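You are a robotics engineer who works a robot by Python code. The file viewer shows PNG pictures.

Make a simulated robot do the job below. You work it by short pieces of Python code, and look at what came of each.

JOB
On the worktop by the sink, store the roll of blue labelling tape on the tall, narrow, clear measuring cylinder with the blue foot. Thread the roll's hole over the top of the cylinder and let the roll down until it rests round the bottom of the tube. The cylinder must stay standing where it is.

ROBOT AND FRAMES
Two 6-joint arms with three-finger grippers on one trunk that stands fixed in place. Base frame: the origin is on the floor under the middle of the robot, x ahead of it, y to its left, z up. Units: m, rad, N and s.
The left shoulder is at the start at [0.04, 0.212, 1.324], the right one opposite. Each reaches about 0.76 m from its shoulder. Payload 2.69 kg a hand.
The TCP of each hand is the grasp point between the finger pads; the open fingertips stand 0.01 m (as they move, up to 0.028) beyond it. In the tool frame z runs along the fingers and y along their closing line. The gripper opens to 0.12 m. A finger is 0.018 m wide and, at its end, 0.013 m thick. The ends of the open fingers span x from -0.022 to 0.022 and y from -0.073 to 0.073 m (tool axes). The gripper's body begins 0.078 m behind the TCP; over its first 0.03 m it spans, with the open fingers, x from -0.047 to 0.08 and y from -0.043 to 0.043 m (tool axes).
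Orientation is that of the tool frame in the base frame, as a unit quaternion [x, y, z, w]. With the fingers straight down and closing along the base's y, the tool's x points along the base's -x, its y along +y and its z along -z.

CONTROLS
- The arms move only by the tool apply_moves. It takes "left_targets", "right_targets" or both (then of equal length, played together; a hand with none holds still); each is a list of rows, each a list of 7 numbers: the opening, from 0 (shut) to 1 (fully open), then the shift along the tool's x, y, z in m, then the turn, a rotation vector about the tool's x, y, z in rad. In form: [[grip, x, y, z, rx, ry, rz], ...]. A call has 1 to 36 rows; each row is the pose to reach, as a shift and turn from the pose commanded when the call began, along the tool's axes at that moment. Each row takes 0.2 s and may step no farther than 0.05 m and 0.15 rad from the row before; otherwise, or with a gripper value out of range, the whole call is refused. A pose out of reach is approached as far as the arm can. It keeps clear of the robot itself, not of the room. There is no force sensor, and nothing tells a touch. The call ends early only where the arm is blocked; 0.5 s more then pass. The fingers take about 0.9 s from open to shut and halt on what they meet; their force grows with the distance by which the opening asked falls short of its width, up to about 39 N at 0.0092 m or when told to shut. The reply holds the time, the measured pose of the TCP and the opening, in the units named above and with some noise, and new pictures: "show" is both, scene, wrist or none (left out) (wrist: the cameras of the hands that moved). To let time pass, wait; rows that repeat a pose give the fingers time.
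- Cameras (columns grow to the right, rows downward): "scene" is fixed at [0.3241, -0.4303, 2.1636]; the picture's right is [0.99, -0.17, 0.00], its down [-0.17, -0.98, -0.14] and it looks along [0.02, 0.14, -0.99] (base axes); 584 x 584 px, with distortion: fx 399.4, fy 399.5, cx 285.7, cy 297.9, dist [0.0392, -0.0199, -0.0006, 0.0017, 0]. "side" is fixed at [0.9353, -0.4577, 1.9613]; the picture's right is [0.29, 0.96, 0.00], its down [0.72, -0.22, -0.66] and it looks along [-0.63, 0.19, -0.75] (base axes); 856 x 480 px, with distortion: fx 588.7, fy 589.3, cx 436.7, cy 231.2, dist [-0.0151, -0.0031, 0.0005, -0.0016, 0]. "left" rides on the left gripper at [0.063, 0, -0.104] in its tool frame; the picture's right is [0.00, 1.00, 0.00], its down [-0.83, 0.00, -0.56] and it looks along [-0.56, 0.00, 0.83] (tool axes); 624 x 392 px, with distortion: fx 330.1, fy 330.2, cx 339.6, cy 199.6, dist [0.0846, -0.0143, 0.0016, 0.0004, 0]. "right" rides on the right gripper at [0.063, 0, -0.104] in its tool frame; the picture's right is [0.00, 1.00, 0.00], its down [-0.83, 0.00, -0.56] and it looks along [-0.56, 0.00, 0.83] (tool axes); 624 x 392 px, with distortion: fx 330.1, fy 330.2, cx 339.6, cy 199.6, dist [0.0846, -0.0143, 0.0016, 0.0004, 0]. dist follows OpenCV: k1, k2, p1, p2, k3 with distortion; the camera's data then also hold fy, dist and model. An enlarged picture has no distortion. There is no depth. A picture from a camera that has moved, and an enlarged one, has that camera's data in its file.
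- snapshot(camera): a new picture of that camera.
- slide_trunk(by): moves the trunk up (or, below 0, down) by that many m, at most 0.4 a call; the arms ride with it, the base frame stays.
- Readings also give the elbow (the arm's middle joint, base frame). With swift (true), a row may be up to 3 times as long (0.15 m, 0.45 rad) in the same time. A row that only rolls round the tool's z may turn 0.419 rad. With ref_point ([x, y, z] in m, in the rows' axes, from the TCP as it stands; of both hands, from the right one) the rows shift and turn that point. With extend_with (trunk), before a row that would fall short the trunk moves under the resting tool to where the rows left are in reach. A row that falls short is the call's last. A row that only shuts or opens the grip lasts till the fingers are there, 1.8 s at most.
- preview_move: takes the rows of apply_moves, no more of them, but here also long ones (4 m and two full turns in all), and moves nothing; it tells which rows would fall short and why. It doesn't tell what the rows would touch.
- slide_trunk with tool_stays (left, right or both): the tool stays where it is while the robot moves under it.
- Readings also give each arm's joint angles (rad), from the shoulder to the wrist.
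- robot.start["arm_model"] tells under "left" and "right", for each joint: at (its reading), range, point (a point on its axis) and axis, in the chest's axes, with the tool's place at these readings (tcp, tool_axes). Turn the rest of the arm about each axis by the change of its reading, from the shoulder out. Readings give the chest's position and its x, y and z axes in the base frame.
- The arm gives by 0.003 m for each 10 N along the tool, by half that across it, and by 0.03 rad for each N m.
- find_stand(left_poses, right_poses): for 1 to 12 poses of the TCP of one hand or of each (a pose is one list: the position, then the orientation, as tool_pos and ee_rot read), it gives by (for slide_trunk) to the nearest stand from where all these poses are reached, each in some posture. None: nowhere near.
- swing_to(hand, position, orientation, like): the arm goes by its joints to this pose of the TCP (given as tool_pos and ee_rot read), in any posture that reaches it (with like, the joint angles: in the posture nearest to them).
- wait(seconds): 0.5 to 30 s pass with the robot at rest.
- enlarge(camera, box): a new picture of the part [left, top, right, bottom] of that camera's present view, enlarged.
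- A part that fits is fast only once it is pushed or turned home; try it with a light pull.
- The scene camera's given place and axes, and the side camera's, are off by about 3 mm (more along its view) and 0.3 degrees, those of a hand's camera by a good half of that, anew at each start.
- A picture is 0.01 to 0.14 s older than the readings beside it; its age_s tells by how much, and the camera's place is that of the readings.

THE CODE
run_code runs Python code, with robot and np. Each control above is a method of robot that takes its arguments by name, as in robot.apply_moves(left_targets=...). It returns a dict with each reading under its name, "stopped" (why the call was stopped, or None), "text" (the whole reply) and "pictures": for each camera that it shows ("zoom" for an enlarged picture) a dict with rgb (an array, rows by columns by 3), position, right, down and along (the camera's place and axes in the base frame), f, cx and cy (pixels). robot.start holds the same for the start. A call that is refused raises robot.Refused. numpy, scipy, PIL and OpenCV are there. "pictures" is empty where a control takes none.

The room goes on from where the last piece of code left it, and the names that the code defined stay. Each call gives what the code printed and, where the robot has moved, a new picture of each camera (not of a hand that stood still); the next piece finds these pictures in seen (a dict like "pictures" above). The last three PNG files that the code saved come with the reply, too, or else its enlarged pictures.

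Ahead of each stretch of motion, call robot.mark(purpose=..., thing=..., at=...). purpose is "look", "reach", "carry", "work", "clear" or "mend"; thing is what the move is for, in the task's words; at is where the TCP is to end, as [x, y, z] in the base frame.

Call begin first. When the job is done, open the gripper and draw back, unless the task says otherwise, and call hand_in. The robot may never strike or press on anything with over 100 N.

Request:
begin()

```text
The code runs in /workdir/runs/start0.
time_s: 0.0
left_tool_pos: [0.5527, 0.2119, 1.2474]
left_ee_rot: [0.0, 1.0, 0.001, -0.001]
left_grip_width: 0.1197
left_joint angles: [1.829, 0.0, 0.0, 0.04, 0.0, -1.871, 0.0]
left_elbow: [0.3163, 0.2117, 1.4239]
right_tool_pos: [0.3303, -0.4129, 1.3515]
right_ee_rot: [0.0, 1.0, 0.0, -0.001]
right_grip_width: 0.1201
right_joint angles: [-0.099, 2.512, 0.0, 1.492, 2.513, -1.534, -0.045]
right_elbow: [0.0925, -0.3871, 1.5579]
trunk travel left (down, up): [-0.451, 0.047]
chest position: [0.0007, 0.0005, 1.3252]
chest axes: [[1.0, 0.0, -0.0002], [0.0, 1.0, 0.0001], [0.0002, -0.0001, 1.0]]
at 0 s; pictures: scene, right, left, side
```

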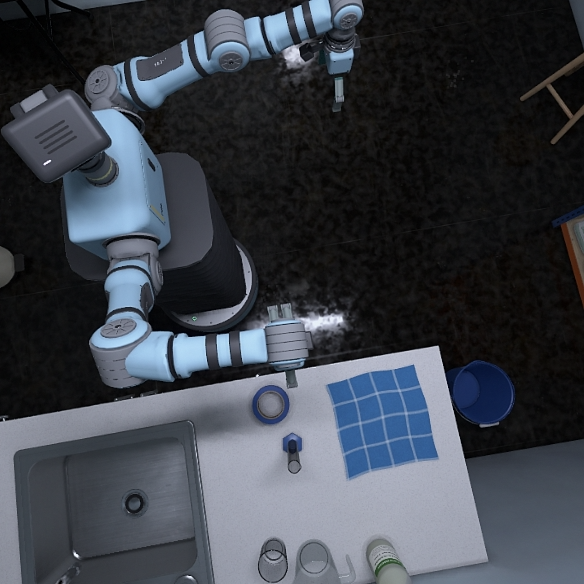

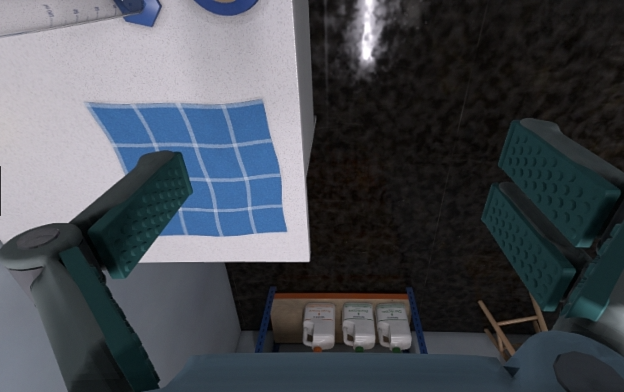

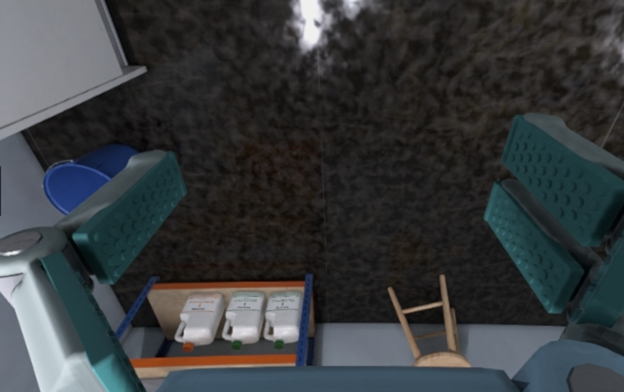

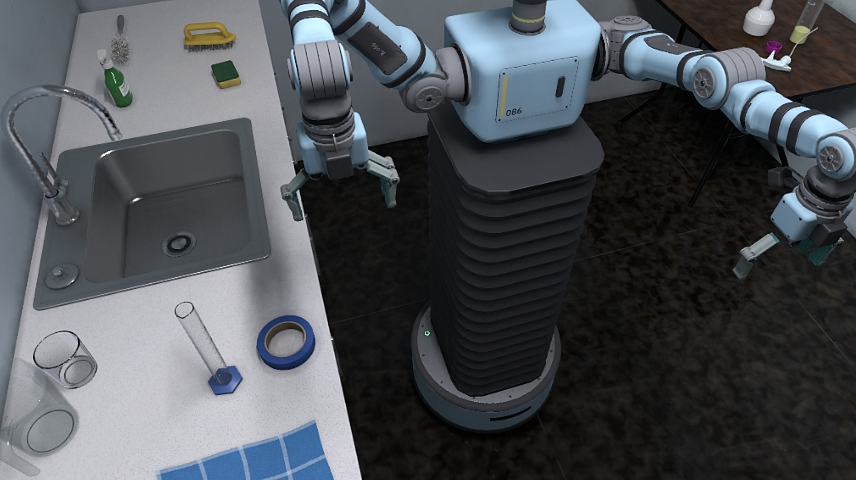

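```python
import numpy as np, cv2, json
from PIL import Image
print(robot.start.keys())
print(robot.start['arm_model'])
for k,v in robot.start['pictures'].items():
    print(k,{a:b for a,b in v.items() if a!='rgb'})
Z={}
Z['scene']=robot.enlarge(camera='scene',box=[230,375,330,485])['pictures']['zoom']
Z['side']=robot.enlarge(camera='side',box=[160,285,330,410])['pictures']['zoom']
for k,v in Z.items():
    print(k,v['rgb'].shape,{a:b for a,b in v.items() if a!='rgb'})
    Image.fromarray(v['rgb']).save(f'z_{k}.png')
```

```text
dict_keys(['stopped', 'text', 'time_s', 'left_tool_pos', 'left_ee_rot', 'left_grip_width', 'left_joint angles', 'left_elbow', 'right_tool_pos', 'right_ee_rot', 'right_grip_width', 'right_joint angles', 'right_elbow', 'trunk travel left (down, up)', 'chest position', 'chest axes', 'pictures', 'arm_model'])
{'left': {'at': [1.82876, 0.0, 0.0, 0.03997, -0.00017, -1.87099, -0.00035], 'range': [[-1.15192, 2.96706], [-0.40143, 2.56563], [0.0, 0.0], [0.03491, 2.51327], [-2.86234, 2.86234], [-2.00713, 2.00713], [-3.00197, 3.00197]], 'point': [[0.0397, 0.1475, 0.0001], [0.0397, 0.2122, 0.0001], [0.1248, 0.2122, 0.0225], [0.3161, 0.2122, 0.1017], [0.3973, 0.2122, 0.0977], [0.5526, 0.2122, 0.1454], [0.5524, 0.2122, 0.0904]], 'axis': [[0.0, -1.0, 0.0001], [-0.2553, 0.0001, 0.9669], [0.0, 0.0, 0.0], [0.0, -1.0, 0.0001], [-0.9559, 0.0, -0.2937], [0.0001, -1.0, -0.0001], [0.002, -0.0001, 1.0]], 'slides': [False, False, False, False, False, False, False], 'tcp': [0.5521, 0.2122, -0.075], 'tool_axes': [[-1.0, 0.0002, 0.002], [0.0002, 1.0, 0.0001], [-0.002, 0.0001, -1.0]]}, 'right': {'at': [-0.10001, 2.51153, 0.0, 1.49261, 2.51397, -1.53397, -0.04555], 'range': [[-1.15192, 2.96706], [-0.40143, 2.56563], [0.0, 0.0], [0.03491, 2.51327], [-2.86234, 2.86234], [-2.00713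, 2.00713], [-3.00197, 3.00197]], 'point': [[0.0397, -0.1472, 0.0001], [0.0397, -0.2119, 0.0001], [0.0468, -0.2637, 0.0708], [0.0909, -0.3846, 0.2331], [0.1673, -0.4044, 0.2527], [0.3294, -0.4119, 0.2468], [0.3295, -0.4119, 0.1918]], 'axis': [[0.0, -1.0, 0.0001], [-0.995, 0.0, 0.0996], [0.0, 0.0, 0.0], [0.0587, 0.8081, 0.5862], [0.9983, -0.046, -0.0365], [-0.046, -0.9989, 0.0008], [0.0004, -0.0008, -1.0]], 'slides': [False, False, False, False, False, False, False], 'tcp': [0.3295, -0.4121, 0.0264], 'tool_axes': [[-1.0, 0.0006, -0.0004], [0.0006, 1.0, -0.0008], [0.0004, -0.0008, -1.0]]}}
scene {'position': array([ 0.3241, -0.4303,  2.1636]), 'right': array([ 0.9859, -0.1673,  0.    ]), 'down': array([-0.1655, -0.9755, -0.1446]), 'along': array([ 0.0242,  0.1425, -0.9895]), 'f': 399.4, 'cx': 285.7, 'cy': 297.9, 'fy': 399.5, 'dist': array([ 0.0392, -0.0199, -0.0006,  0.0017,  0.    ]), 'model': 'radial', 'age_s': 0.057}
right {'position': array([ 0.2673, -0.4134,  1.4554]), 'right': array([-4.3e-03,  1.0e+00, -5.0e-04]), 'down': array([0.8313, 0.0039, 0.5558]), 'along': array([ 0.5558,  0.002 , -0.8313]), 'f': 330.1, 'cx': 339.6, 'cy': 199.6, 'fy': 330.2, 'dist': array([ 0.0846, -0.0143,  0.0016,  0.0004,  0.    ]), 'model': 'radial', 'age_s': 0.037}
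left {'position': array([0.489 , 0.2124, 1.3535]), 'right': array([ 4.9e-03,  1.0e+00, -7.0e-04]), 'down': array([ 0.8329, -0.0037,  0.5534]), 'along': array([ 0.5534, -0.0033, -0.8329]), 'f': 330.1, 'cx': 339.6, 'cy': 199.6, 'fy': 330.2, 'dist': array([ 0.0846, -0.0143,  0.0016,  0.0004,  0.    ]), 'model': 'radial', 'age_s': 0.045}
side {'position': array([ 0.9353, -0.4577,  1.9613]), 'right': array([0.2926, 0.9562, 0.    ]), 'down': array([ 0.7186, -0.2199, -0.6598]), 'along': array([-0.6309,  0.1931, -0.7515]), 'f': 588.7, 'cx': 436.7, 'cy': 231.2, 'fy': 589.3, 'dist': array([-0.0151, -0.0031,  0.0005, -0.0016,  0.    ]), 'model': 'radial', 'age_s': 0.035}
scene (584, 584, 3) {'position': array([ 0.3241, -0.4303,  2.1636]), 'right': array([ 0.9859, -0.1673,  0.    ]), 'down': array([-0.1655, -0.9755, -0.1446]), 'along': array([ 0.0242,  0.1425, -0.9895]), 'f': 2141.9, 'cx': 322.8, 'cy': -412.7, 'age_s': 0.057}
side (479, 856, 3) {'position': array([ 0.9353, -0.4577,  1.9613]), 'right': array([0.2926, 0.9562, 0.    ]), 'down': array([ 0.7186, -0.2199, -0.6598]), 'along': array([-0.6309,  0.1931, -0.7515]), 'f': 2249.3, 'cx': 1161.3, 'cy': -205.4, 'age_s': 0.035}
at 0 s; pictures: z_scene.png, z_side.png
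```

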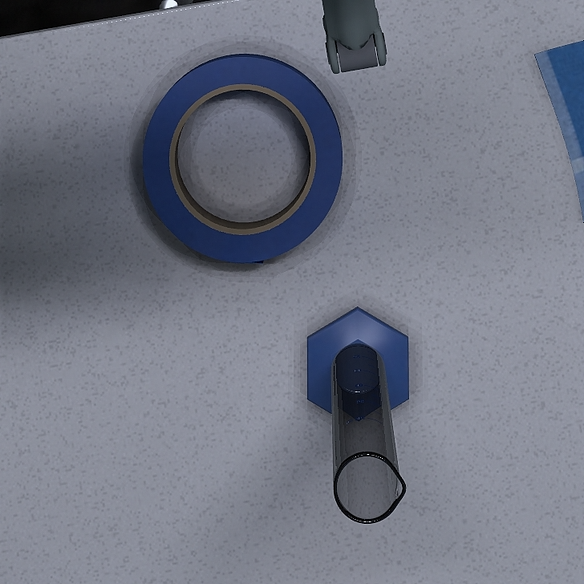

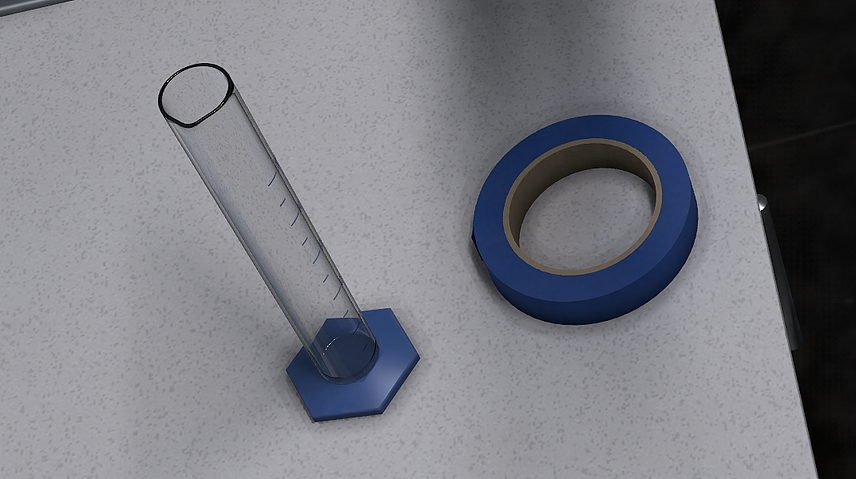

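```python
def ray(p,u,v):
    if 'dist' in p:
        K=np.array([[p['f'],0,p['cx']],[0,p['fy'],p['cy']],[0,0,1]])
        x,y=cv2.undistortPoints(np.array([[[u,v]]],float),K,np.array(p['dist']))[0,0]
    else:
        x=(u-p['cx'])/p['f'];y=(v-p['cy'])/p['f']
    d=np.array(p['along'])+x*np.array(p['right'])+y*np.array(p['down'])
    return np.array(p['position']),d/np.linalg.norm(d)
def tri(*obs):
    A=np.zeros((3,3));b=np.zeros(3);rs=[]
    for p,u,v in obs:
        o,d=ray(p,u,v);M=np.eye(3)-np.outer(d,d);A+=M;b+=M@o;rs.append((o,M))
    X=np.linalg.solve(A,b)
    return X,[round(float(np.linalg.norm(M@(X-o))),4) for o,M in rs]
def onz(p,u,v,z):
    o,d=ray(p,u,v);return o+d*(z-o[2])/d[2]
def proj(p,X):
    X=np.atleast_2d(X)-np.array(p['position'])
    c=np.stack([X@np.array(p['right']),X@np.array(p['down']),X@np.array(p['along'])],1)
    if 'dist' in p:
        K=np.array([[p['f'],0,p['cx']],[0,p['fy'],p['cy']],[0,0,1]])
        return cv2.projectPoints(c,np.zeros(3),np.zeros(3),K,np.array(p['dist']))[0][:,0]
    return np.stack([p['cx']+p['f']*c[:,0]/c[:,2],p['cy']+p['f']*c[:,1]/c[:,2]],1)
a,b=Z['scene'],Z['side']
print('roll top',tri((a,243,159),(b,583,207)))
print('rim',tri((a,367,487),(b,196,94)))
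print('spout',tri((a,405,487),(b,187,126)))
print('foot',tri((a,358,364),(b,353,362)))
for s,t in [((357,307),(420,357)),((409,336),(382,411)),((409,399),(314,418)),((307,339),(390,309))]:
    print(tri((a,*s),(b,*t)))
Z['side_roll']=robot.enlarge(camera='side',box=[245,305,327,380])['pictures']['zoom']
Z['side_cyl']=robot.enlarge(camera='side',box=[160,295,260,400])['pictures']['zoom']
Z['r0']=robot.enlarge(camera='right',box=[0,0,280,100])['pictures']['zoom']
for k in ['side_roll','side_cyl','r0']:
    Image.fromarray(Z[k]['rgb']).save(f'z_{k}.png')
```

```text
roll top (array([ 0.25600352, -0.56605741,  0.92926134]), [0.0017, 0.0017])
rim (array([ 0.30018065, -0.6926072 ,  1.15422432]), [0.0021, 0.0021])
spout (array([ 0.31704047, -0.69560406,  1.15573349]), [0.0026, 0.0026])
foot (array([ 0.3005975 , -0.69053181,  0.91069202]), [0.0029, 0.0029])
(array([ 0.30515833, -0.65965759,  0.90654726]), [0.0017, 0.0017])
(array([ 0.33141937, -0.6796947 ,  0.90936306]), [0.0019, 0.0019])
(array([ 0.32554414, -0.71273   ,  0.9097995 ]), [0.0016, 0.0016])
(array([ 0.2745005 , -0.67164926,  0.9091617 ]), [0.0018, 0.0018])
at 0 s; pictures: z_side_roll.png, z_side_cyl.png, z_r0.png
```

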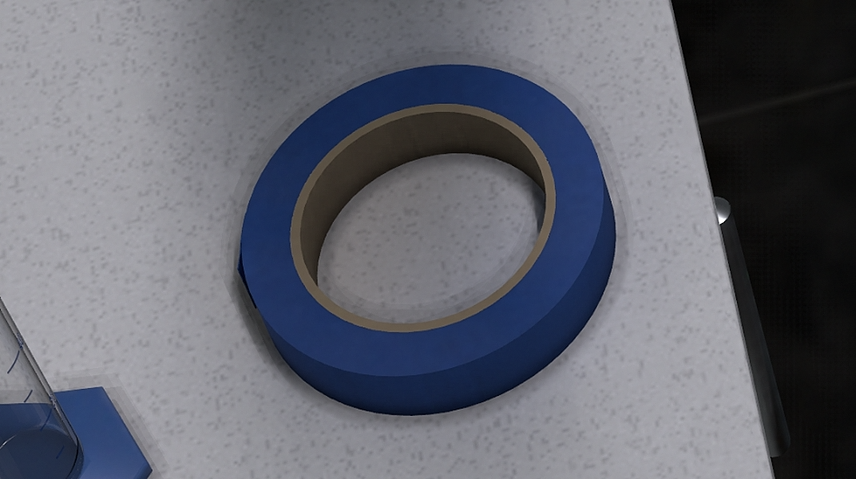

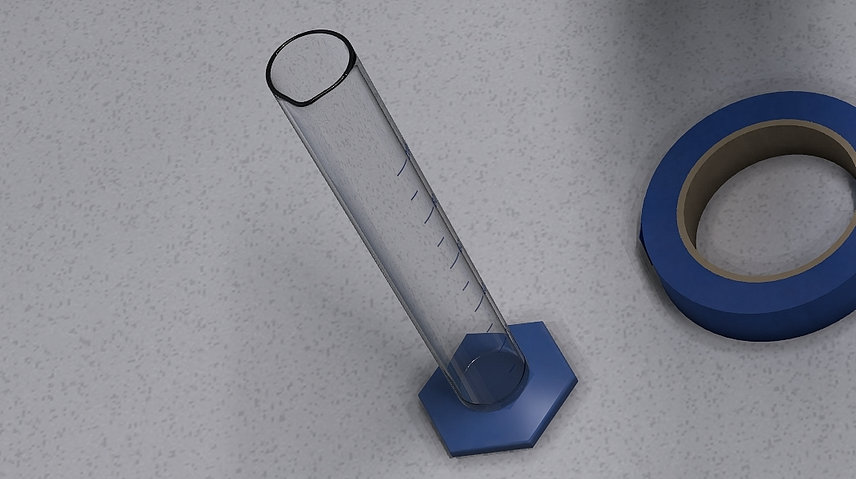

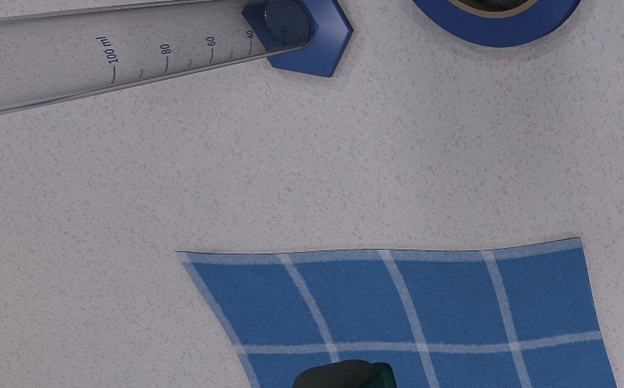

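```python
Z['gl']=robot.enlarge(camera='side',box=[715,130,856,295])['pictures']['zoom']
Z['gr']=robot.enlarge(camera='side',box=[265,80,415,235])['pictures']['zoom']
Z['gls']=robot.enlarge(camera='scene',box=[280,0,400,120])['pictures']['zoom']
for k in ['gl','gr','gls']:
    Image.fromarray(Z[k]['rgb']).save(f'z_{k}.png')
from scipy.optimize import least_squares
def bluemask(im):
    im=im.astype(float)
    return ((im[...,2]-im[...,0])>0.35*im[...,2]+2).astype(np.uint8)
def contours_of(p,seed):
    m=bluemask(p['rgb'])
    m=cv2.morphologyEx(m,cv2.MORPH_OPEN,np.ones((3,3),np.uint8))
    n,l=cv2.connectedComponents(m)
    m=(l==l[seed[1],seed[0]]).astype(np.uint8)
    cs,h=cv2.findContours(m,cv2.RETR_CCOMP,cv2.CHAIN_APPROX_NONE)
    cs=sorted(cs,key=lambda c:-len(c))
    return [c[:,0].astype(float) for c in cs[:2]]
def fitc(P):
    r=least_squares(lambda q:np.hypot(P[:,0]-q[0],P[:,1]-q[1])-q[2],[*P[:,:2].mean(0),0.04],loss='soft_l1',f_scale=0.0003)
    return r.x.round(4),np.std(r.fun).round(5)
for name,seed in [('scene',(160,160)),('side_roll',(270,230))]:
    p=Z[name];o,i=contours_of(p,seed)
    for z in [0.925,0.929]:
        Po=np.array([onz(p,u,v,z) for u,v in o]);Pi=np.array([onz(p,u,v,z) for u,v in i])
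        if name=='side_roll': Po=Po[o[:,1]<200]
        print(name,z,'outer',fitc(Po),'core outer',fitc(Pi))
```

```text
scene 0.925 outer (array([ 0.2555, -0.5639,  0.0566]), np.float64(0.0005)) core outer (array([ 0.2554, -0.5645,  0.0417]), np.float64(0.00015))
scene 0.929 outer (array([ 0.2557, -0.5635,  0.0564]), np.float64(0.0005)) core outer (array([ 0.2556, -0.564 ,  0.0415]), np.float64(0.00015))
side_roll 0.925 outer (array([ 0.2519, -0.5683,  0.0564]), np.float64(0.00028)) core outer (array([ 0.2518, -0.5684,  0.0417]), np.float64(0.0001))
side_roll 0.929 outer (array([ 0.2546, -0.5679,  0.0562]), np.float64(0.00028)) core outer (array([ 0.2544, -0.5679,  0.0416]), np.float64(0.0001))
at 0 s; pictures: z_gl.png, z_gr.png, z_gls.png
```

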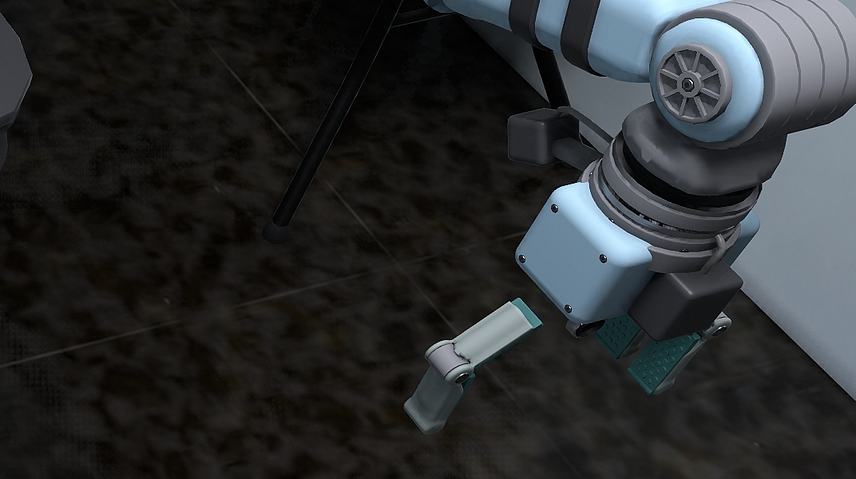

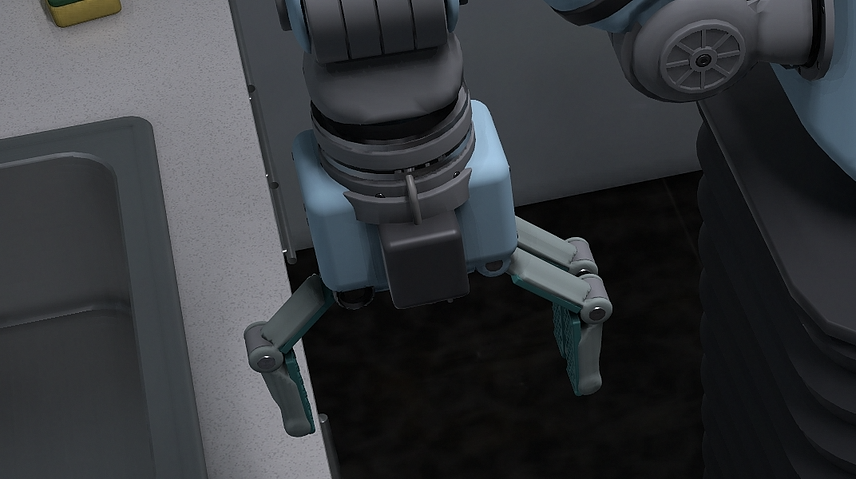

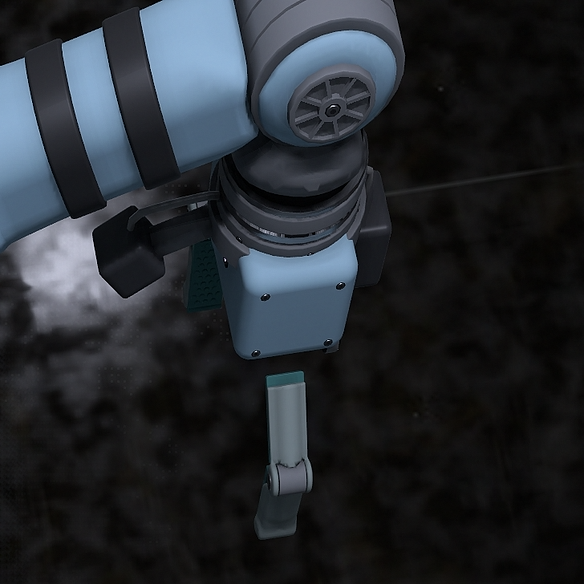

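```python
from scipy.spatial.transform import Rotation as Rot, Slerp
AM=robot.start['arm_model']['right']
chest0=np.array(robot.start['chest position'])
def fk(q,chest=chest0,allp=False):
    R=np.eye(3);t=np.zeros(3);pts=[]
    for i in range(7):
        ax=np.array(AM['axis'][i]);p=np.array(AM['point'][i])
        pts.append(R@p+t+chest)
        if np.linalg.norm(ax)<.5: continue
        Ri=Rot.from_rotvec(ax/np.linalg.norm(ax)*(q[i]-AM['at'][i])).as_matrix()
        t=R@(p-Ri@p)+t;R=R@Ri
    P=R@np.array(AM['tcp'])+t+chest; T=R@np.array(AM['tool_axes']).T
    return (P,T,pts) if allp else (P,T)
idx=[0,1,3,4,5,6]
lo=np.array([AM['range'][i][0] for i in idx]);hi=np.array([AM['range'][i][1] for i in idx])
def ik(P,T,q0,chest=chest0):
    def f(x):
        q=np.zeros(7);q[idx]=x;p,t=fk(q,chest)
        return np.r_[p-P,0.2*Rot.from_matrix(t@T.T).as_rotvec()]
    r=least_squares(f,np.clip(np.array(q0)[idx],lo+1e-4,hi-1e-4),bounds=(lo,hi))
    q=np.zeros(7);q[idx]=r.x
    return q,np.linalg.norm(r.fun)
def toolR(az,th):
    az,th=np.radians(az),np.radians(th)
    h=np.array([np.cos(az),np.sin(az),0]);u=np.array([0,0,1.])
    z=h*np.sin(th)-u*np.cos(th);x=h*np.cos(th)+u*np.sin(th)
    return np.stack([x,np.cross(z,x),z],1)
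q0=np.array(robot.start['right_joint angles'])
print(fk(q0))
rng=np.random.default_rng(0)
roll=np.array([0.255,-0.566,0.931]);cyl=np.array([0.300,-0.691])
np.set_printoptions(precision=3,suppress=True,linewidth=160)
for az in [-30,-45,-60,-75,-90,-105]:
    T=toolR(az,65)
    sols=[]
    for k in range(14):
        qi=np.zeros(7);qi[idx]=rng.uniform(lo,hi)
        q,e=ik(roll,T,qi)
        if e<1e-4 and not any(np.abs(q-s).max()<0.02 for s in sols): sols.append(q)
    print('az',az)
    for s in sols:
        print('  ',s,'elbow',fk(s,allp=True)[2][3])
        q=s
        for P in [np.r_[roll[:2],1.05],np.r_[0.265,-0.60,1.21],np.r_[cyl,1.21],np.r_[cyl,1.05],np.r_[cyl,0.931]]:
            q,e=ik(P,T,q);print('        ',q,round(e,4))
```

```text
(array([ 0.33025795, -0.4118798 ,  1.35210547]), array([[-0.99999757,  0.00142836,  0.00182783],
       [ 0.00142453,  0.99999691, -0.00227057],
       [-0.00183058, -0.0022682 , -0.99999615]]))
az -30
   [-0.943  1.059  0.     1.69  -1.08  -0.687 -0.692] elbow [-0.06  -0.467  1.219]
         [-1.152  1.365  0.     2.005 -0.83  -1.255 -0.726] 0.0585
         [-0.378  1.571  0.     2.384  0.115 -1.829 -1.414] 0.1467
         [ 0.279  1.589  0.     1.082  1.348 -1.104 -3.002] 0.1195
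         [-1.152  1.532  0.     1.242  1.85   0.742 -2.96 ] 0.0384
         [-0.482  1.032  0.     1.017  1.032  0.263 -2.842] 0.0
   [-0.943  1.058  0.     1.69   2.062  0.687  2.449] elbow [-0.06  -0.467  1.218]
         [-1.152  1.365  0.     2.005  2.311  1.254  2.416] 0.0584
         [-0.681  1.532  0.     2.369  2.862  1.815  1.92 ] 0.1482
         [-0.596  1.569  0.     1.577  2.862  0.962  2.093] 0.1496
         [-1.08   1.508  0.     1.353  2.084  0.74   3.002] 0.0426
         [-0.526  1.052  0.     1.107  1.498  0.251  3.002] 0.0094
az -45
   [-0.796  0.932  0.     1.801  2.416  0.882  2.065] elbow [-0.065 -0.447  1.183]
         [-1.152  1.522  0.     2.16   2.664  1.512  2.419] 0.0368
         [-0.542  1.409  0.     2.366  2.862  1.889  1.801] 0.1195
         [-0.551  1.501  0.     1.719  2.862  1.256  2.043] 0.1258
         [-1.042  1.571  0.     1.534  2.623  0.894  2.661] 0.0373
         [-0.476  1.007  0.     1.225  2.392  0.411  2.169] 0.0
   [-0.797  0.933  0.     1.801 -0.725 -0.883 -1.075] elbow [-0.065 -0.447  1.183]
         [-1.152  1.522  0.     2.16  -0.477 -1.512 -0.722] 0.0369
         [-0.264  1.571  0.     2.337  0.256 -1.9   -1.398] 0.1122
         [ 0.049  1.571  0.     1.578  0.648 -1.294 -2.034] 0.1078
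         [-1.042  1.571  0.     1.533 -0.519 -0.894 -0.48 ] 0.0374
         [-0.476  1.008  0.     1.225 -0.75  -0.411 -0.972] 0.0
az -60
   [-0.604  0.782  0.     1.835  2.563  1.125  1.835] elbow [-0.055 -0.418  1.138]
         [-0.937  1.415  0.     2.219  2.862  1.599  2.258] 0.0177
         [-0.213  1.188  0.     2.322  2.862  2.007  1.467] 0.0932
         [-0.152  1.234  0.     1.788  2.862  1.517  1.572] 0.1044
         [-0.847  1.473  0.     1.641  2.862  1.036  2.371] 0.0279
         [-0.337  0.924  0.     1.298  2.71   0.714  1.83 ] 0.0
   [-0.605  0.783  0.     1.835 -0.578 -1.126 -1.305] elbow [-0.055 -0.418  1.139]
         [-1.01   1.571  0.     2.227 -0.161 -1.631 -0.734] 0.015
         [-0.2    1.571  0.     2.283  0.344 -1.968 -1.346] 0.078
         [-0.085  1.571  0.     1.722  0.438 -1.473 -1.657] 0.0749
         [-0.855  1.571  0.     1.664 -0.077 -1.064 -0.816] 0.0194
         [-0.338  0.924  0.     1.298 -0.432 -0.714 -1.311] 0.0
az -75
   [-0.399  0.646  0.     1.789 -0.559 -1.364 -1.421] elbow [-0.025 -0.388  1.099]
         [-0.583  1.202  0.     2.208 -0.109 -1.761 -1.175] 0.0
         [-0.174  1.603  0.     2.217  0.45  -2.007 -1.245] 0.0446
         [-0.097  1.571  0.     1.747  0.419 -1.601 -1.52 ] 0.04
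         [-0.476  1.342  0.     1.681  0.066 -1.267 -1.208] 0.0
         [-0.133  0.813  0.     1.251 -0.395 -0.98  -1.432] 0.0
   [-0.398  0.645  0.     1.789  2.582  1.364  1.72 ] elbow [-0.025 -0.388  1.099]
         [-0.498  1.028  0.     2.182  2.862  1.766  1.793] 0.0111
         [-0.044  1.111  0.     2.164  2.862  2.007  1.389] 0.0705
         [0.284 1.05  0.    1.679 2.862 1.755 1.175] 0.0734
         [-0.255  1.043  0.     1.598  2.862  1.307  1.735] 0.0304
         [-0.132  0.813  0.     1.251  2.746  0.979  1.709] 0.0
az -90
   [-0.193  0.546  0.     1.666 -0.593 -1.569 -1.45 ] elbow [ 0.02  -0.364  1.074]
         [-0.228  0.876  0.     2.077 -0.29  -1.963 -1.504] 0.0
         [-0.209  1.705  0.     2.146  0.626 -2.007 -1.056] 0.0133
         [-0.086  1.571  0.     1.743  0.439 -1.709 -1.42 ] 0.005
         [-0.034  1.016  0.     1.536 -0.119 -1.522 -1.536] 0.0
         [ 0.11   0.706  0.     1.075 -0.47  -1.17  -1.454] 0.0
   [-0.192  0.546  0.     1.666  2.548  1.569  1.692] elbow [ 0.02  -0.364  1.074]
         [-0.227  0.875  0.     2.077  2.851  1.962  1.637] 0.0
         [0.095 1.066 0.    1.998 2.862 2.007 1.364] 0.0612
         [0.429 1.023 0.    1.586 2.862 1.862 1.143] 0.0387
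         [0.045 0.915 0.    1.471 2.862 1.522 1.555] 0.0149
         [0.111 0.706 0.    1.075 2.671 1.169 1.688] 0.0
az -105
   [ 0.011  0.488  0.     1.471 -0.623 -1.732 -1.409] elbow [ 0.071 -0.349  1.067]
         [-0.001  0.679  0.     1.838 -0.533 -2.007 -1.606] 0.0169
         [ 0.389  0.821  0.     1.72  -0.646 -2.007 -1.997] 0.0674
         [ 0.482  1.051  0.     1.531 -0.222 -1.948 -1.923] 0.0
         [ 0.279  0.832  0.     1.283 -0.345 -1.65  -1.623] 0.0
         [ 0.423  0.619  0.     0.697 -0.614 -1.244 -1.372] 0.0
   [0.012 0.488 0.    1.47  2.518 1.732 1.732] elbow [ 0.071 -0.349  1.067]
         [0.    0.678 0.    1.838 2.608 2.007 1.535] 0.0168
         [0.39  0.821 0.    1.72  2.495 2.007 1.144] 0.0673
         [0.515 1.018 0.    1.505 2.862 1.943 1.189] 0.0042
         [0.28  0.832 0.    1.282 2.796 1.649 1.518] 0.0
         [0.425 0.618 0.    0.695 2.527 1.243 1.77 ] 0.0
at 0 s; pictures: none, as the robot has not moved
```

```python
import time
AX=[np.array(AM['axis'][i])/np.linalg.norm(AM['axis'][i]) for i in idx];PT=[np.array(AM['point'][i]) for i in idx];AT=np.array(AM['at'])[idx]
KX=[np.array([[0,-a[2],a[1]],[a[2],0,-a[0]],[-a[1],a[0],0]]) for a in AX]
T0=Rot.from_matrix(np.array(AM['tool_axes']).T).as_matrix();P0=np.array(AM['tcp'])
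def fkb(Q):
    n=len(Q);R=np.tile(np.eye(3),(n,1,1));t=np.zeros((n,3));ax=[];pt=[]
    for i in range(6):
        ax.append(R@AX[i]);pt.append(R@PT[i]+t)
        d=(Q[:,i]-AT[i])[:,None,None]
        Ri=np.eye(3)+np.sin(d)*KX[i]+(1-np.cos(d))*(KX[i]@KX[i])
        t=np.einsum('nij,nj->ni',R,PT[i]-Ri@PT[i])+t;R=R@Ri
    return R@P0+t,R@T0,np.stack(ax,1),np.stack(pt,1)
def ikb(P,T,Q,it=40):
    Q=Q.copy()
    for k in range(it):
        p,t,ax,pt=fkb(Q)
        e=np.c_[P-p,0.2*Rot.from_matrix(T@t.transpose(0,2,1)).as_rotvec()]
        J=np.concatenate([np.cross(ax,p[:,None]-pt),0.2*ax],2).transpose(0,2,1)
        d=np.linalg.solve(J.transpose(0,2,1)@J+1e-5*np.eye(6),np.einsum('nij,ni->nj',J,e)[...,None])[...,0]
        d*=np.minimum(1,0.5/np.maximum(np.abs(d).max(1,keepdims=True),1e-9))
        Q=np.clip(Q+d,lo,hi)
    return Q,np.linalg.norm(e,axis=1),pt
def allsol(P,T,n=40):
    Q,e,pt=ikb(np.tile(P,(n,1)),np.tile(T,(n,1,1)),rng.uniform(lo,hi,(n,6)))
    out=[]
    for q,ee,p in zip(Q,e,pt):
        if ee<1e-4 and not any(np.abs(q-s[0]).max()<0.02 for s in out): out.append((q,p[2]))
    return out
t0=time.time()
hs=np.arange(-0.44,0.2,0.04)
print('dz   ',' '.join(f'{h:5.2f}' for h in hs))
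for th in [55,65]:
  for name,xy in [('cyl',cyl),('roll',roll[:2])]:
    print(th,name)
    for az in [0,-20,-40,-60,-75,-90,-105,-120,-140]:
        row=[]
        for h in hs:
            s=allsol(np.r_[xy-chest0[:2],h],toolR(az,th),24)
            row.append(max([np.minimum(q-lo,hi-q).min() for q,_ in s]) if s else np.nan)
        print(f'{az:5d}',' '.join('    -' if np.isnan(r) else f'{r:5.2f}' for r in row))
print(time.time()-t0)
```

```text
dz    -0.44 -0.40 -0.36 -0.32 -0.28 -0.24 -0.20 -0.16 -0.12 -0.08 -0.04 -0.00  0.04  0.08  0.12  0.16
55 cyl
    0     -     -     -  0.59     -     -     -     -     -     -     -     -  0.45  0.50     -     -
  -20  0.44  0.75  0.42     -     -     -     -     -     -     -     -     -     -     -  0.65  0.47
  -40  0.84  0.63  0.30     -     -     -     -     -     -     -     -     -     -     -  0.60  0.48
  -60  0.94  0.81  0.63     -     -     -     -     -     -     -     -     -     -  0.31  0.57  0.39
  -75  1.04  1.02  0.92  0.80     -     -     -     -     -     -     -     -  0.29  0.49  0.42  0.29
  -90  0.85  0.82  0.69  0.59  0.50  0.45  0.59     -     -     -  0.32  0.40  0.46  0.39  0.28  0.18
 -105  0.29  0.73  0.57  0.44  0.34  0.24  0.32  0.49  0.52  0.50  0.45  0.39  0.32  0.24  0.17  0.27
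 -120     -     -  0.44  0.44  0.30  0.20  0.12  0.22  0.32  0.31  0.28  0.24  0.19  0.18     -     -
 -140     -     -     -     -     -     -     -     -     -     -     -     -     -     -     -     -
55 roll
    0  0.41  0.09     -     -     -     -     -     -     -     -     -     -     -     -     -  0.36
  -20  0.31  0.00     -     -     -     -     -     -     -     -     -     -     -     -     -  0.35
  -40  0.41  0.22     -     -     -     -     -     -     -     -     -     -     -     -     -  0.40
  -60  0.61  0.51  0.35     -     -     -     -     -     -     -     -     -     -     -  0.23  0.30
  -75  0.75  0.62  0.49  0.40     -     -     -     -     -     -     -     -     -  0.12  0.29  0.16
  -90  0.54  0.40  0.27  0.15  0.18  0.33     -     -     -     -     -     -  0.10  0.20  0.17  0.06
 -105  0.38  0.24  0.11     -  0.09  0.29  0.31  0.27  0.17  0.12  0.11  0.13  0.16  0.16  0.07     -
 -120  0.29  0.14  0.00     -  0.02  0.19  0.30  0.33  0.32  0.24  0.19  0.16  0.14  0.09  0.02     -
 -140  0.34  0.10     -     -     -  0.05  0.19  0.21  0.22  0.21  0.15     -  0.03     -     -     -
65 cyl
    0     -     -     -  0.29  0.48     -     -     -     -     -     -     -     -  0.48  0.49     -
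  -20     -  0.68  0.54  0.00     -     -     -     -     -     -     -     -     -     -     -  0.66
  -40  0.85  0.68  0.45     -     -     -     -     -     -     -     -     -     -     -     -  0.67
  -60  0.97  0.83  0.69  0.47     -     -     -     -     -     -     -     -     -     -     -  0.57
  -75  0.95  1.03  0.92  0.81  0.71     -     -     -     -     -     -     -     -  0.30  0.50  0.39
  -90  0.71  0.86  0.72  0.60  0.50  0.41  0.46  0.40     -     -     -  0.28  0.36  0.43  0.35  0.24
 -105     -  0.61  0.62  0.48  0.37  0.27  0.19  0.35  0.47  0.46  0.42  0.40  0.34  0.27  0.21  0.29
 -120     -     -     -  0.50  0.36  0.25  0.17  0.11  0.23  0.28  0.26  0.24  0.20  0.20  0.27     -
 -140     -     -     -     -     -     -     -     -     -     -     -     -     -     -     -     -
65 roll
    0  0.54  0.29     -     -     -     -     -     -     -     -     -     -     -     -     -     -
  -20  0.41  0.20     -     -     -     -     -     -     -     -     -     -     -     -     -     -
  -40  0.47  0.32  0.10     -     -     -     -     -     -     -     -     -     -     -     -  0.09
  -60  0.65  0.56  0.46  0.30     -     -     -     -     -     -     -     -     -     -     -  0.33
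  -75  0.80  0.66  0.52  0.38  0.26     -     -     -     -     -     -     -     -     -  0.19  0.23
  -90  0.59  0.46  0.32  0.19  0.06  0.17  0.20     -     -     -     -     -  0.00  0.12  0.20  0.08
 -105  0.43  0.29  0.17  0.04     -  0.00  0.28  0.29  0.19  0.12  0.08  0.08  0.10  0.13  0.07     -
 -120  0.34  0.18  0.05     -     -  0.03  0.17  0.21  0.24  0.22  0.16  0.12  0.09  0.07  0.01     -
 -140     -  0.22  0.01     -     -     -  0.04  0.13  0.14  0.15  0.11  0.04     -     -     -     -
7.534139633178711
at 0 s; pictures: none, as the robot has not moved
```

```python
def ik1(P,T,q,chest=chest0):
    Q,e,pt=ikb((np.array(P)-chest)[None],T[None],np.array(q)[None],60)
    return Q[0],e[0]
qs=q0[idx]
qg,e=ik1(roll,toolR(-90,65),[-0.19,0.55,1.67,-0.59,-1.57,-1.45])
def hand_pts():
    P=[[x,y,z] for x in (-.022,.022) for y in (-.08,-.06,.06,.08) for z in (0.01,-0.03)]
    P+=[[x,y,z] for x in (-.05,.04) for y in (-.045,.045) for z in (-.075,-.14)]+[[.08,y,z] for y in (-.02,.02) for z in (-.085,-.13)]
    return np.array(P)
HP=hand_pts()
def clear(p,t):
    W=p+HP@t.T
    d=np.hypot(np.hypot(W[:,0]-cyl[0],W[:,1]-cyl[1]),np.maximum(0,W[:,2]-1.157))-0.018
    return d.min(),W[:,2].min()
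for az,th,pre in [(-90,65,[0.255,-0.48,0.99]),(-80,65,[0.24,-0.47,0.98]),(-90,55,[0.255,-0.47,1.0]),(-90,65,[0.255,-0.45,0.97])]:
    qp,e=ik1(pre,toolR(az,th),qg)
    print(az,th,pre,qp,e)
    Q=qs+np.linspace(0,1,11)[:,None]*(qp-qs)
    p,t,ax,pt=fkb(Q)
    for i in range(len(Q)):
        print('   ',p[i]+chest0,'z',t[i][:,2],'wrist',pt[i][4]+chest0,'elbow',pt[i][2]+chest0,np.round(clear(p[i]+chest0,t[i]),3))
```

```text
-90 65 [0.255, -0.48, 0.99] [-0.178  0.331  2.031 -0.838 -1.812 -1.747] 2.0939810573112154e-16
    [ 0.33  -0.412  1.352] z [ 0.002 -0.002 -1.   ] wrist [ 0.33  -0.411  1.573] elbow [ 0.091 -0.384  1.558] [0.254 1.342]
    [ 0.31  -0.482  1.294] z [-0.083 -0.116 -0.99 ] wrist [ 0.328 -0.456  1.512] elbow [ 0.089 -0.431  1.515] [0.168 1.274]
    [ 0.293 -0.537  1.233] z [-0.138 -0.232 -0.963] wrist [ 0.323 -0.486  1.446] elbow [ 0.084 -0.468  1.463] [0.092 1.207]
    [ 0.283 -0.576  1.173] z [-0.155 -0.346 -0.925] wrist [ 0.317 -0.5    1.377] elbow [ 0.078 -0.493  1.404] [0.032 1.142]
    [ 0.279 -0.599  1.116] z [-0.136 -0.456 -0.88 ] wrist [ 0.309 -0.499  1.31 ] elbow [ 0.071 -0.504  1.342] [0.019 1.083]
    [ 0.28  -0.606  1.066] z [-0.089 -0.556 -0.827] wrist [ 0.3   -0.483  1.248] elbow [ 0.062 -0.501  1.278] [0.027 1.031]
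    [ 0.284 -0.598  1.025] z [-0.027 -0.645 -0.764] wrist [ 0.29  -0.456  1.193] elbow [ 0.052 -0.485  1.217] [0.048 0.99 ]
    [ 0.287 -0.579  0.997] z [ 0.031 -0.723 -0.69 ] wrist [ 0.28  -0.419  1.149] elbow [ 0.043 -0.456  1.161] [0.076 0.962]
    [ 0.285 -0.551  0.982] z [ 0.065 -0.794 -0.605] wrist [ 0.271 -0.376  1.115] elbow [ 0.034 -0.415  1.113] [0.109 0.949]
    [ 0.275 -0.517  0.98 ] z [ 0.058 -0.856 -0.514] wrist [ 0.262 -0.328  1.093] elbow [ 0.025 -0.364  1.074] [0.142 0.951]
    [ 0.255 -0.48   0.99 ] z [ 0.    -0.906 -0.423] wrist [ 0.255 -0.28   1.083] elbow [ 0.019 -0.307  1.047] [0.175 0.966]
-80 65 [0.24, -0.47, 0.98] [-0.364  0.336  2.141 -0.823 -1.652 -1.729] 1.2891228220516047e-16
    [ 0.33  -0.412  1.352] z [ 0.002 -0.002 -1.   ] wrist [ 0.33  -0.411  1.573] elbow [ 0.091 -0.384  1.558] [0.254 1.342]
    [ 0.311 -0.48   1.287] z [-0.091 -0.115 -0.989] wrist [ 0.331 -0.454  1.505] elbow [ 0.092 -0.431  1.514] [0.165 1.267]
    [ 0.295 -0.532  1.221] z [-0.148 -0.229 -0.962] wrist [ 0.328 -0.481  1.433] elbow [ 0.089 -0.468  1.462] [0.087 1.195]
    [ 0.284 -0.567  1.156] z [-0.159 -0.34  -0.927] wrist [ 0.319 -0.492  1.36 ] elbow [ 0.082 -0.492  1.403] [0.035 1.126]
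    [ 0.279 -0.586  1.094] z [-0.125 -0.442 -0.888] wrist [ 0.306 -0.488  1.29 ] elbow [ 0.072 -0.504  1.34 ] [0.034 1.063]
    [ 0.279 -0.588  1.041] z [-0.055 -0.533 -0.844] wrist [ 0.291 -0.471  1.227] elbow [ 0.058 -0.501  1.277] [0.048 1.009]
    [ 0.28  -0.576  0.999] z [ 0.033 -0.611 -0.791] wrist [ 0.273 -0.442  1.173] elbow [ 0.041 -0.485  1.217] [0.072 0.966]
    [ 0.281 -0.555  0.971] z [ 0.12  -0.681 -0.722] wrist [ 0.254 -0.405  1.13 ] elbow [ 0.022 -0.456  1.163] [0.104 0.938]
    [ 0.277 -0.528  0.959] z [ 0.183 -0.75  -0.636] wrist [ 0.236 -0.362  1.099] elbow [ 0.003 -0.416  1.117] [0.137 0.927]
    [ 0.264 -0.499  0.963] z [ 0.2   -0.822 -0.534] wrist [ 0.22  -0.318  1.081] elbow [-0.016 -0.366  1.081] [0.167 0.933]
    [ 0.24 -0.47  0.98] z [ 0.157 -0.893 -0.423] wrist [ 0.205 -0.273  1.073] elbow [-0.032 -0.308  1.057] [0.195 0.956]
-90 55 [0.255, -0.47, 1.0] [-0.148  0.441  2.163 -0.579 -1.995 -1.762] 1.5827289570188182e-16
    [ 0.33  -0.412  1.352] z [ 0.002 -0.002 -1.   ] wrist [ 0.33  -0.411  1.573] elbow [ 0.091 -0.384  1.558] [0.254 1.342]
    [ 0.304 -0.474  1.295] z [-0.105 -0.101 -0.989] wrist [ 0.328 -0.452  1.513] elbow [ 0.088 -0.429  1.518] [0.174 1.277]
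    [ 0.284 -0.522  1.238] z [-0.178 -0.205 -0.963] wrist [ 0.323 -0.477  1.45 ] elbow [ 0.084 -0.465  1.469] [0.104 1.214]
    [ 0.271 -0.557  1.182] z [-0.209 -0.311 -0.927] wrist [ 0.317 -0.488  1.386] elbow [ 0.078 -0.49   1.414] [0.048 1.156]
    [ 0.266 -0.576  1.129] z [-0.196 -0.414 -0.889] wrist [ 0.31  -0.485  1.325] elbow [ 0.072 -0.503  1.355] [0.033 1.102]
    [ 0.268 -0.582  1.082] z [-0.15  -0.509 -0.848] wrist [ 0.301 -0.47   1.269] elbow [ 0.065 -0.503  1.295] [0.046 1.055]
    [ 0.274 -0.574  1.043] z [-0.084 -0.592 -0.802] wrist [ 0.292 -0.444  1.22 ] elbow [ 0.057 -0.491  1.235] [0.066 1.017]
    [ 0.279 -0.556  1.016] z [-0.016 -0.663 -0.749] wrist [ 0.283 -0.41   1.181] elbow [ 0.049 -0.468  1.18 ] [0.094 0.99 ]
    [ 0.28  -0.531  1.001] z [ 0.031 -0.724 -0.689] wrist [ 0.273 -0.372  1.152] elbow [ 0.041 -0.433  1.131] [0.125 0.974]
    [ 0.273 -0.502  0.996] z [ 0.041 -0.777 -0.628] wrist [ 0.264 -0.331  1.134] elbow [ 0.035 -0.388  1.09 ] [0.155 0.97 ]
    [ 0.255 -0.47   1.   ] z [ 0.    -0.819 -0.574] wrist [ 0.255 -0.289  1.126] elbow [ 0.029 -0.337  1.059] [0.183 0.976]
-90 65 [0.255, -0.45, 0.97] [-0.179  0.175  1.982 -0.98  -1.729 -1.747] 1.671482354209741e-16
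    [ 0.33  -0.412  1.352] z [ 0.002 -0.002 -1.   ] wrist [ 0.33  -0.411  1.573] elbow [ 0.091 -0.384  1.558] [0.254 1.342]
    [ 0.311 -0.486  1.291] z [-0.072 -0.115 -0.991] wrist [ 0.327 -0.461  1.509] elbow [ 0.088 -0.434  1.512] [0.163 1.271]
    [ 0.296 -0.543  1.225] z [-0.118 -0.228 -0.966] wrist [ 0.322 -0.493  1.438] elbow [ 0.083 -0.472  1.455] [0.082 1.198]
    [ 0.287 -0.582  1.159] z [-0.13  -0.34  -0.931] wrist [ 0.315 -0.507  1.364] elbow [ 0.076 -0.496  1.391] [0.021 1.127]
    [ 0.283 -0.603  1.096] z [-0.106 -0.447 -0.888] wrist [ 0.307 -0.504  1.292] elbow [ 0.068 -0.505  1.324] [0.018 1.062]
    [ 0.284 -0.605  1.041] z [-0.057 -0.545 -0.837] wrist [ 0.297 -0.485  1.226] elbow [ 0.059 -0.497  1.256] [0.029 1.005]
    [ 0.288 -0.592  0.997] z [ 0.003 -0.633 -0.774] wrist [ 0.287 -0.453  1.168] elbow [ 0.049 -0.474  1.192] [0.054 0.96 ]
    [ 0.29  -0.566  0.967] z [ 0.056 -0.713 -0.699] wrist [ 0.277 -0.409  1.121] elbow [ 0.039 -0.437  1.136] [0.088 0.93 ]
    [ 0.287 -0.532  0.953] z [ 0.082 -0.786 -0.612] wrist [ 0.268 -0.359  1.088] elbow [ 0.03  -0.387  1.089] [0.126 0.918]
    [ 0.276 -0.493  0.955] z [ 0.067 -0.853 -0.518] wrist [ 0.261 -0.305  1.069] elbow [ 0.022 -0.328  1.055] [0.165 0.924]
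    [ 0.255 -0.45   0.97 ] z [ 0.    -0.906 -0.423] wrist [ 0.255 -0.25   1.063] elbow [ 0.016 -0.262  1.036] [0.205 0.946]
at 0 s; pictures: none, as the robot has not moved
```

```python
for name,xy in [('roll',roll[:2]),('cyl',cyl)]:
  for az in [-95,-105,-115]:
    print(name,az)
    for h in [-0.12,-0.06,0,0.03,0.06,0.10,0.14]:
        s=allsol(np.r_[xy-chest0[:2],h],toolR(az,65),60)
        print('  ',h,' | '.join(f'{q} el {p}' for q,p in sorted(s,key=lambda a:-a[0][1]) if q[4]<0))
```

```text
roll -95
   -0.12 
   -0.06 
   0 
   0.03 [ 0.095  2.143  2.152  1.143 -1.975 -1.094] el [ 0.052 -0.458  0.161]
   0.06 [ 0.122  2.242  2.09   1.215 -1.915 -1.157] el [ 0.045 -0.442  0.184]
   0.1 [ 0.144  2.362  1.989  1.299 -1.841 -1.26 ] el [ 0.037 -0.418  0.211]
   0.14 [ 0.151  2.469  1.867  1.373 -1.779 -1.378] el [ 0.033 -0.394  0.231]
roll -105
   -0.12 [-0.504  2.146  2.117  1.143 -1.82  -0.516] el [ 0.141 -0.458  0.126]
   -0.06 [-0.283  2.151  2.115  1.19  -1.915 -0.698] el [ 0.111 -0.457  0.147]
   0 [-0.132  2.237  2.059  1.268 -1.927 -0.866] el [ 0.091 -0.442  0.176]
   0.03 [-0.08   2.298  2.012  1.311 -1.913 -0.951] el [ 0.083 -0.431  0.192]
   0.06 [-0.041  2.362  1.952  1.353 -1.893 -1.039] el [ 0.076 -0.418  0.207]
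   0.1 [-0.007  2.449  1.853  1.404 -1.862 -1.165] el [ 0.069 -0.399  0.226]
   0.14 [ 0.007  2.531  1.733  1.45  -1.834 -1.299] el [ 0.066 -0.38   0.241]
roll -115
   -0.12 [-0.616  2.285  1.953  1.361 -1.728 -0.461] el [ 0.173 -0.433  0.141]
   -0.06 [-0.418  2.288  1.951  1.385 -1.837 -0.621] el [ 0.143 -0.433  0.165]
   0 [-0.273  2.346  1.897  1.427 -1.892 -0.792] el [ 0.122 -0.421  0.19 ]
   0.03 [-0.22   2.389  1.851  1.45  -1.903 -0.883] el [ 0.113 -0.412  0.203]
   0.06 [-0.18   2.436  1.792  1.472 -1.907 -0.978] el [ 0.107 -0.402  0.215]
   0.1 [-0.144  2.503  1.695  1.497 -1.907 -1.111] el [ 0.101 -0.387  0.229]
   0.14 
cyl -95
   -0.12 [-0.367  1.829  1.699  0.694 -1.591 -1.12 ] el [ 0.092 -0.495  0.06 ] | [ 0.172  1.313  1.699  0.166 -1.848 -1.67 ] el [ 0.08  -0.495 -0.069]
   -0.06 [-0.159  1.836  1.696  0.715 -1.677 -1.308] el [ 0.079 -0.495  0.072] | [ 0.395  1.305  1.696  0.118 -1.934 -1.886] el [ 0.095 -0.495 -0.06 ]
   0 [-0.085  1.963  1.642  0.839 -1.662 -1.403] el [ 0.077 -0.483  0.11 ] | [ 0.733  1.178  1.643 -0.114 -1.991 -2.243] el [ 0.135 -0.483 -0.065]
   0.03 [-0.073  2.041  1.596  0.914 -1.634 -1.448] el [ 0.077 -0.473  0.131] | [ 0.908  1.1    1.596 -0.258 -1.987 -2.424] el [ 0.162 -0.473 -0.06 ]
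   0.06 [-0.07   2.121  1.536  0.991 -1.601 -1.499] el [ 0.078 -0.462  0.151] | [ 1.079  1.021  1.536 -0.401 -1.962 -2.585] el [ 0.188 -0.462 -0.048]
   0.1 [-0.08   2.223  1.434  1.093 -1.553 -1.583] el [ 0.082 -0.445  0.175] | [ 1.297  0.918  1.434 -0.579 -1.9   -2.756] el [ 0.219 -0.445 -0.021]
   0.14 [-0.106  2.32   1.303  1.196 -1.506 -1.687] el [ 0.088 -0.427  0.196] | [ 1.504  0.822  1.303 -0.738 -1.819 -2.87 ] el [ 0.241 -0.427  0.015]
cyl -105
   -0.12 [-0.643  2.093  1.529  1.025 -1.484 -0.922] el [ 0.15  -0.466  0.101] | [ 0.469  1.049  1.53  -0.218 -1.943 -1.909] el [ 0.131 -0.466 -0.118]
   -0.06 [-0.455  2.096  1.527  1.029 -1.574 -1.089] el [ 0.129 -0.466  0.12 ] | [ 0.665  1.045  1.527 -0.308 -1.991 -2.113] el [ 0.152 -0.466 -0.098]
   0 [-0.339  2.159  1.471  1.081 -1.605 -1.242] el [ 0.12  -0.456  0.144] | [ 0.919  0.983  1.472 -0.485 -1.982 -2.358] el [ 0.186 -0.456 -0.076]
   0.03 [-0.305  2.205  1.423  1.121 -1.604 -1.317] el [ 0.118 -0.448  0.157] | [ 1.057  0.937  1.423 -0.59  -1.954 -2.475] el [ 0.205 -0.448 -0.061]
   0.06 [-0.286  2.256  1.36   1.167 -1.595 -1.395] el [ 0.119 -0.439  0.17 ] | [ 1.199  0.885  1.36  -0.697 -1.913 -2.577] el [ 0.223 -0.439 -0.041]
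   0.1 [-0.28   2.329  1.25   1.235 -1.576 -1.509] el [ 0.122 -0.425  0.186] | [ 1.39   0.813  1.25  -0.835 -1.842 -2.679] el [ 0.243 -0.425 -0.009]
   0.14 [-0.3    2.402  1.104  1.309 -1.551 -1.64 ] el [ 0.13  -0.409  0.199] | [ 1.584  0.739  1.104 -0.968 -1.761 -2.736] el [ 0.256 -0.409  0.031]
cyl -115
   -0.12 [-0.831  2.239  1.315  1.296 -1.444 -0.905] el [ 0.193 -0.442  0.102] | [ 0.674  0.902  1.315 -0.49  -1.947 -1.968] el [ 0.175 -0.442 -0.125]
   -0.06 [-0.66   2.241  1.312  1.275 -1.539 -1.047] el [ 0.173 -0.442  0.127] | [ 0.85   0.9    1.312 -0.596 -1.97  -2.151] el [ 0.195 -0.442 -0.099]
   0 [-0.545  2.283  1.251  1.29  -1.594 -1.202] el [ 0.163 -0.434  0.15 ] | [ 1.073  0.858  1.252 -0.754 -1.938 -2.334] el [ 0.221 -0.434 -0.067]
   0.03 [-0.51   2.316  1.198  1.31  -1.607 -1.286] el [ 0.161 -0.427  0.16 ] | [ 1.196  0.826  1.198 -0.842 -1.904 -2.412] el [ 0.235 -0.427 -0.047]
   0.06 [-0.49   2.353  1.126  1.335 -1.614 -1.376] el [ 0.161 -0.42   0.169] | [ 1.327  0.788  1.126 -0.933 -1.86  -2.474] el [ 0.247 -0.42  -0.023]
   0.1 [-0.489  2.409  0.996  1.377 -1.613 -1.511] el [ 0.166 -0.408  0.18 ] | [ 1.511  0.733  0.996 -1.056 -1.792 -2.524] el [ 0.259 -0.408  0.015]
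   0.14 [-0.524  2.468  0.807  1.432 -1.604 -1.673] el [ 0.178 -0.395  0.185] | [ 1.714  0.674  0.807 -1.184 -1.717 -2.524] el [ 0.262 -0.395  0.06 ]
at 0 s; pictures: none, as the robot has not moved
```

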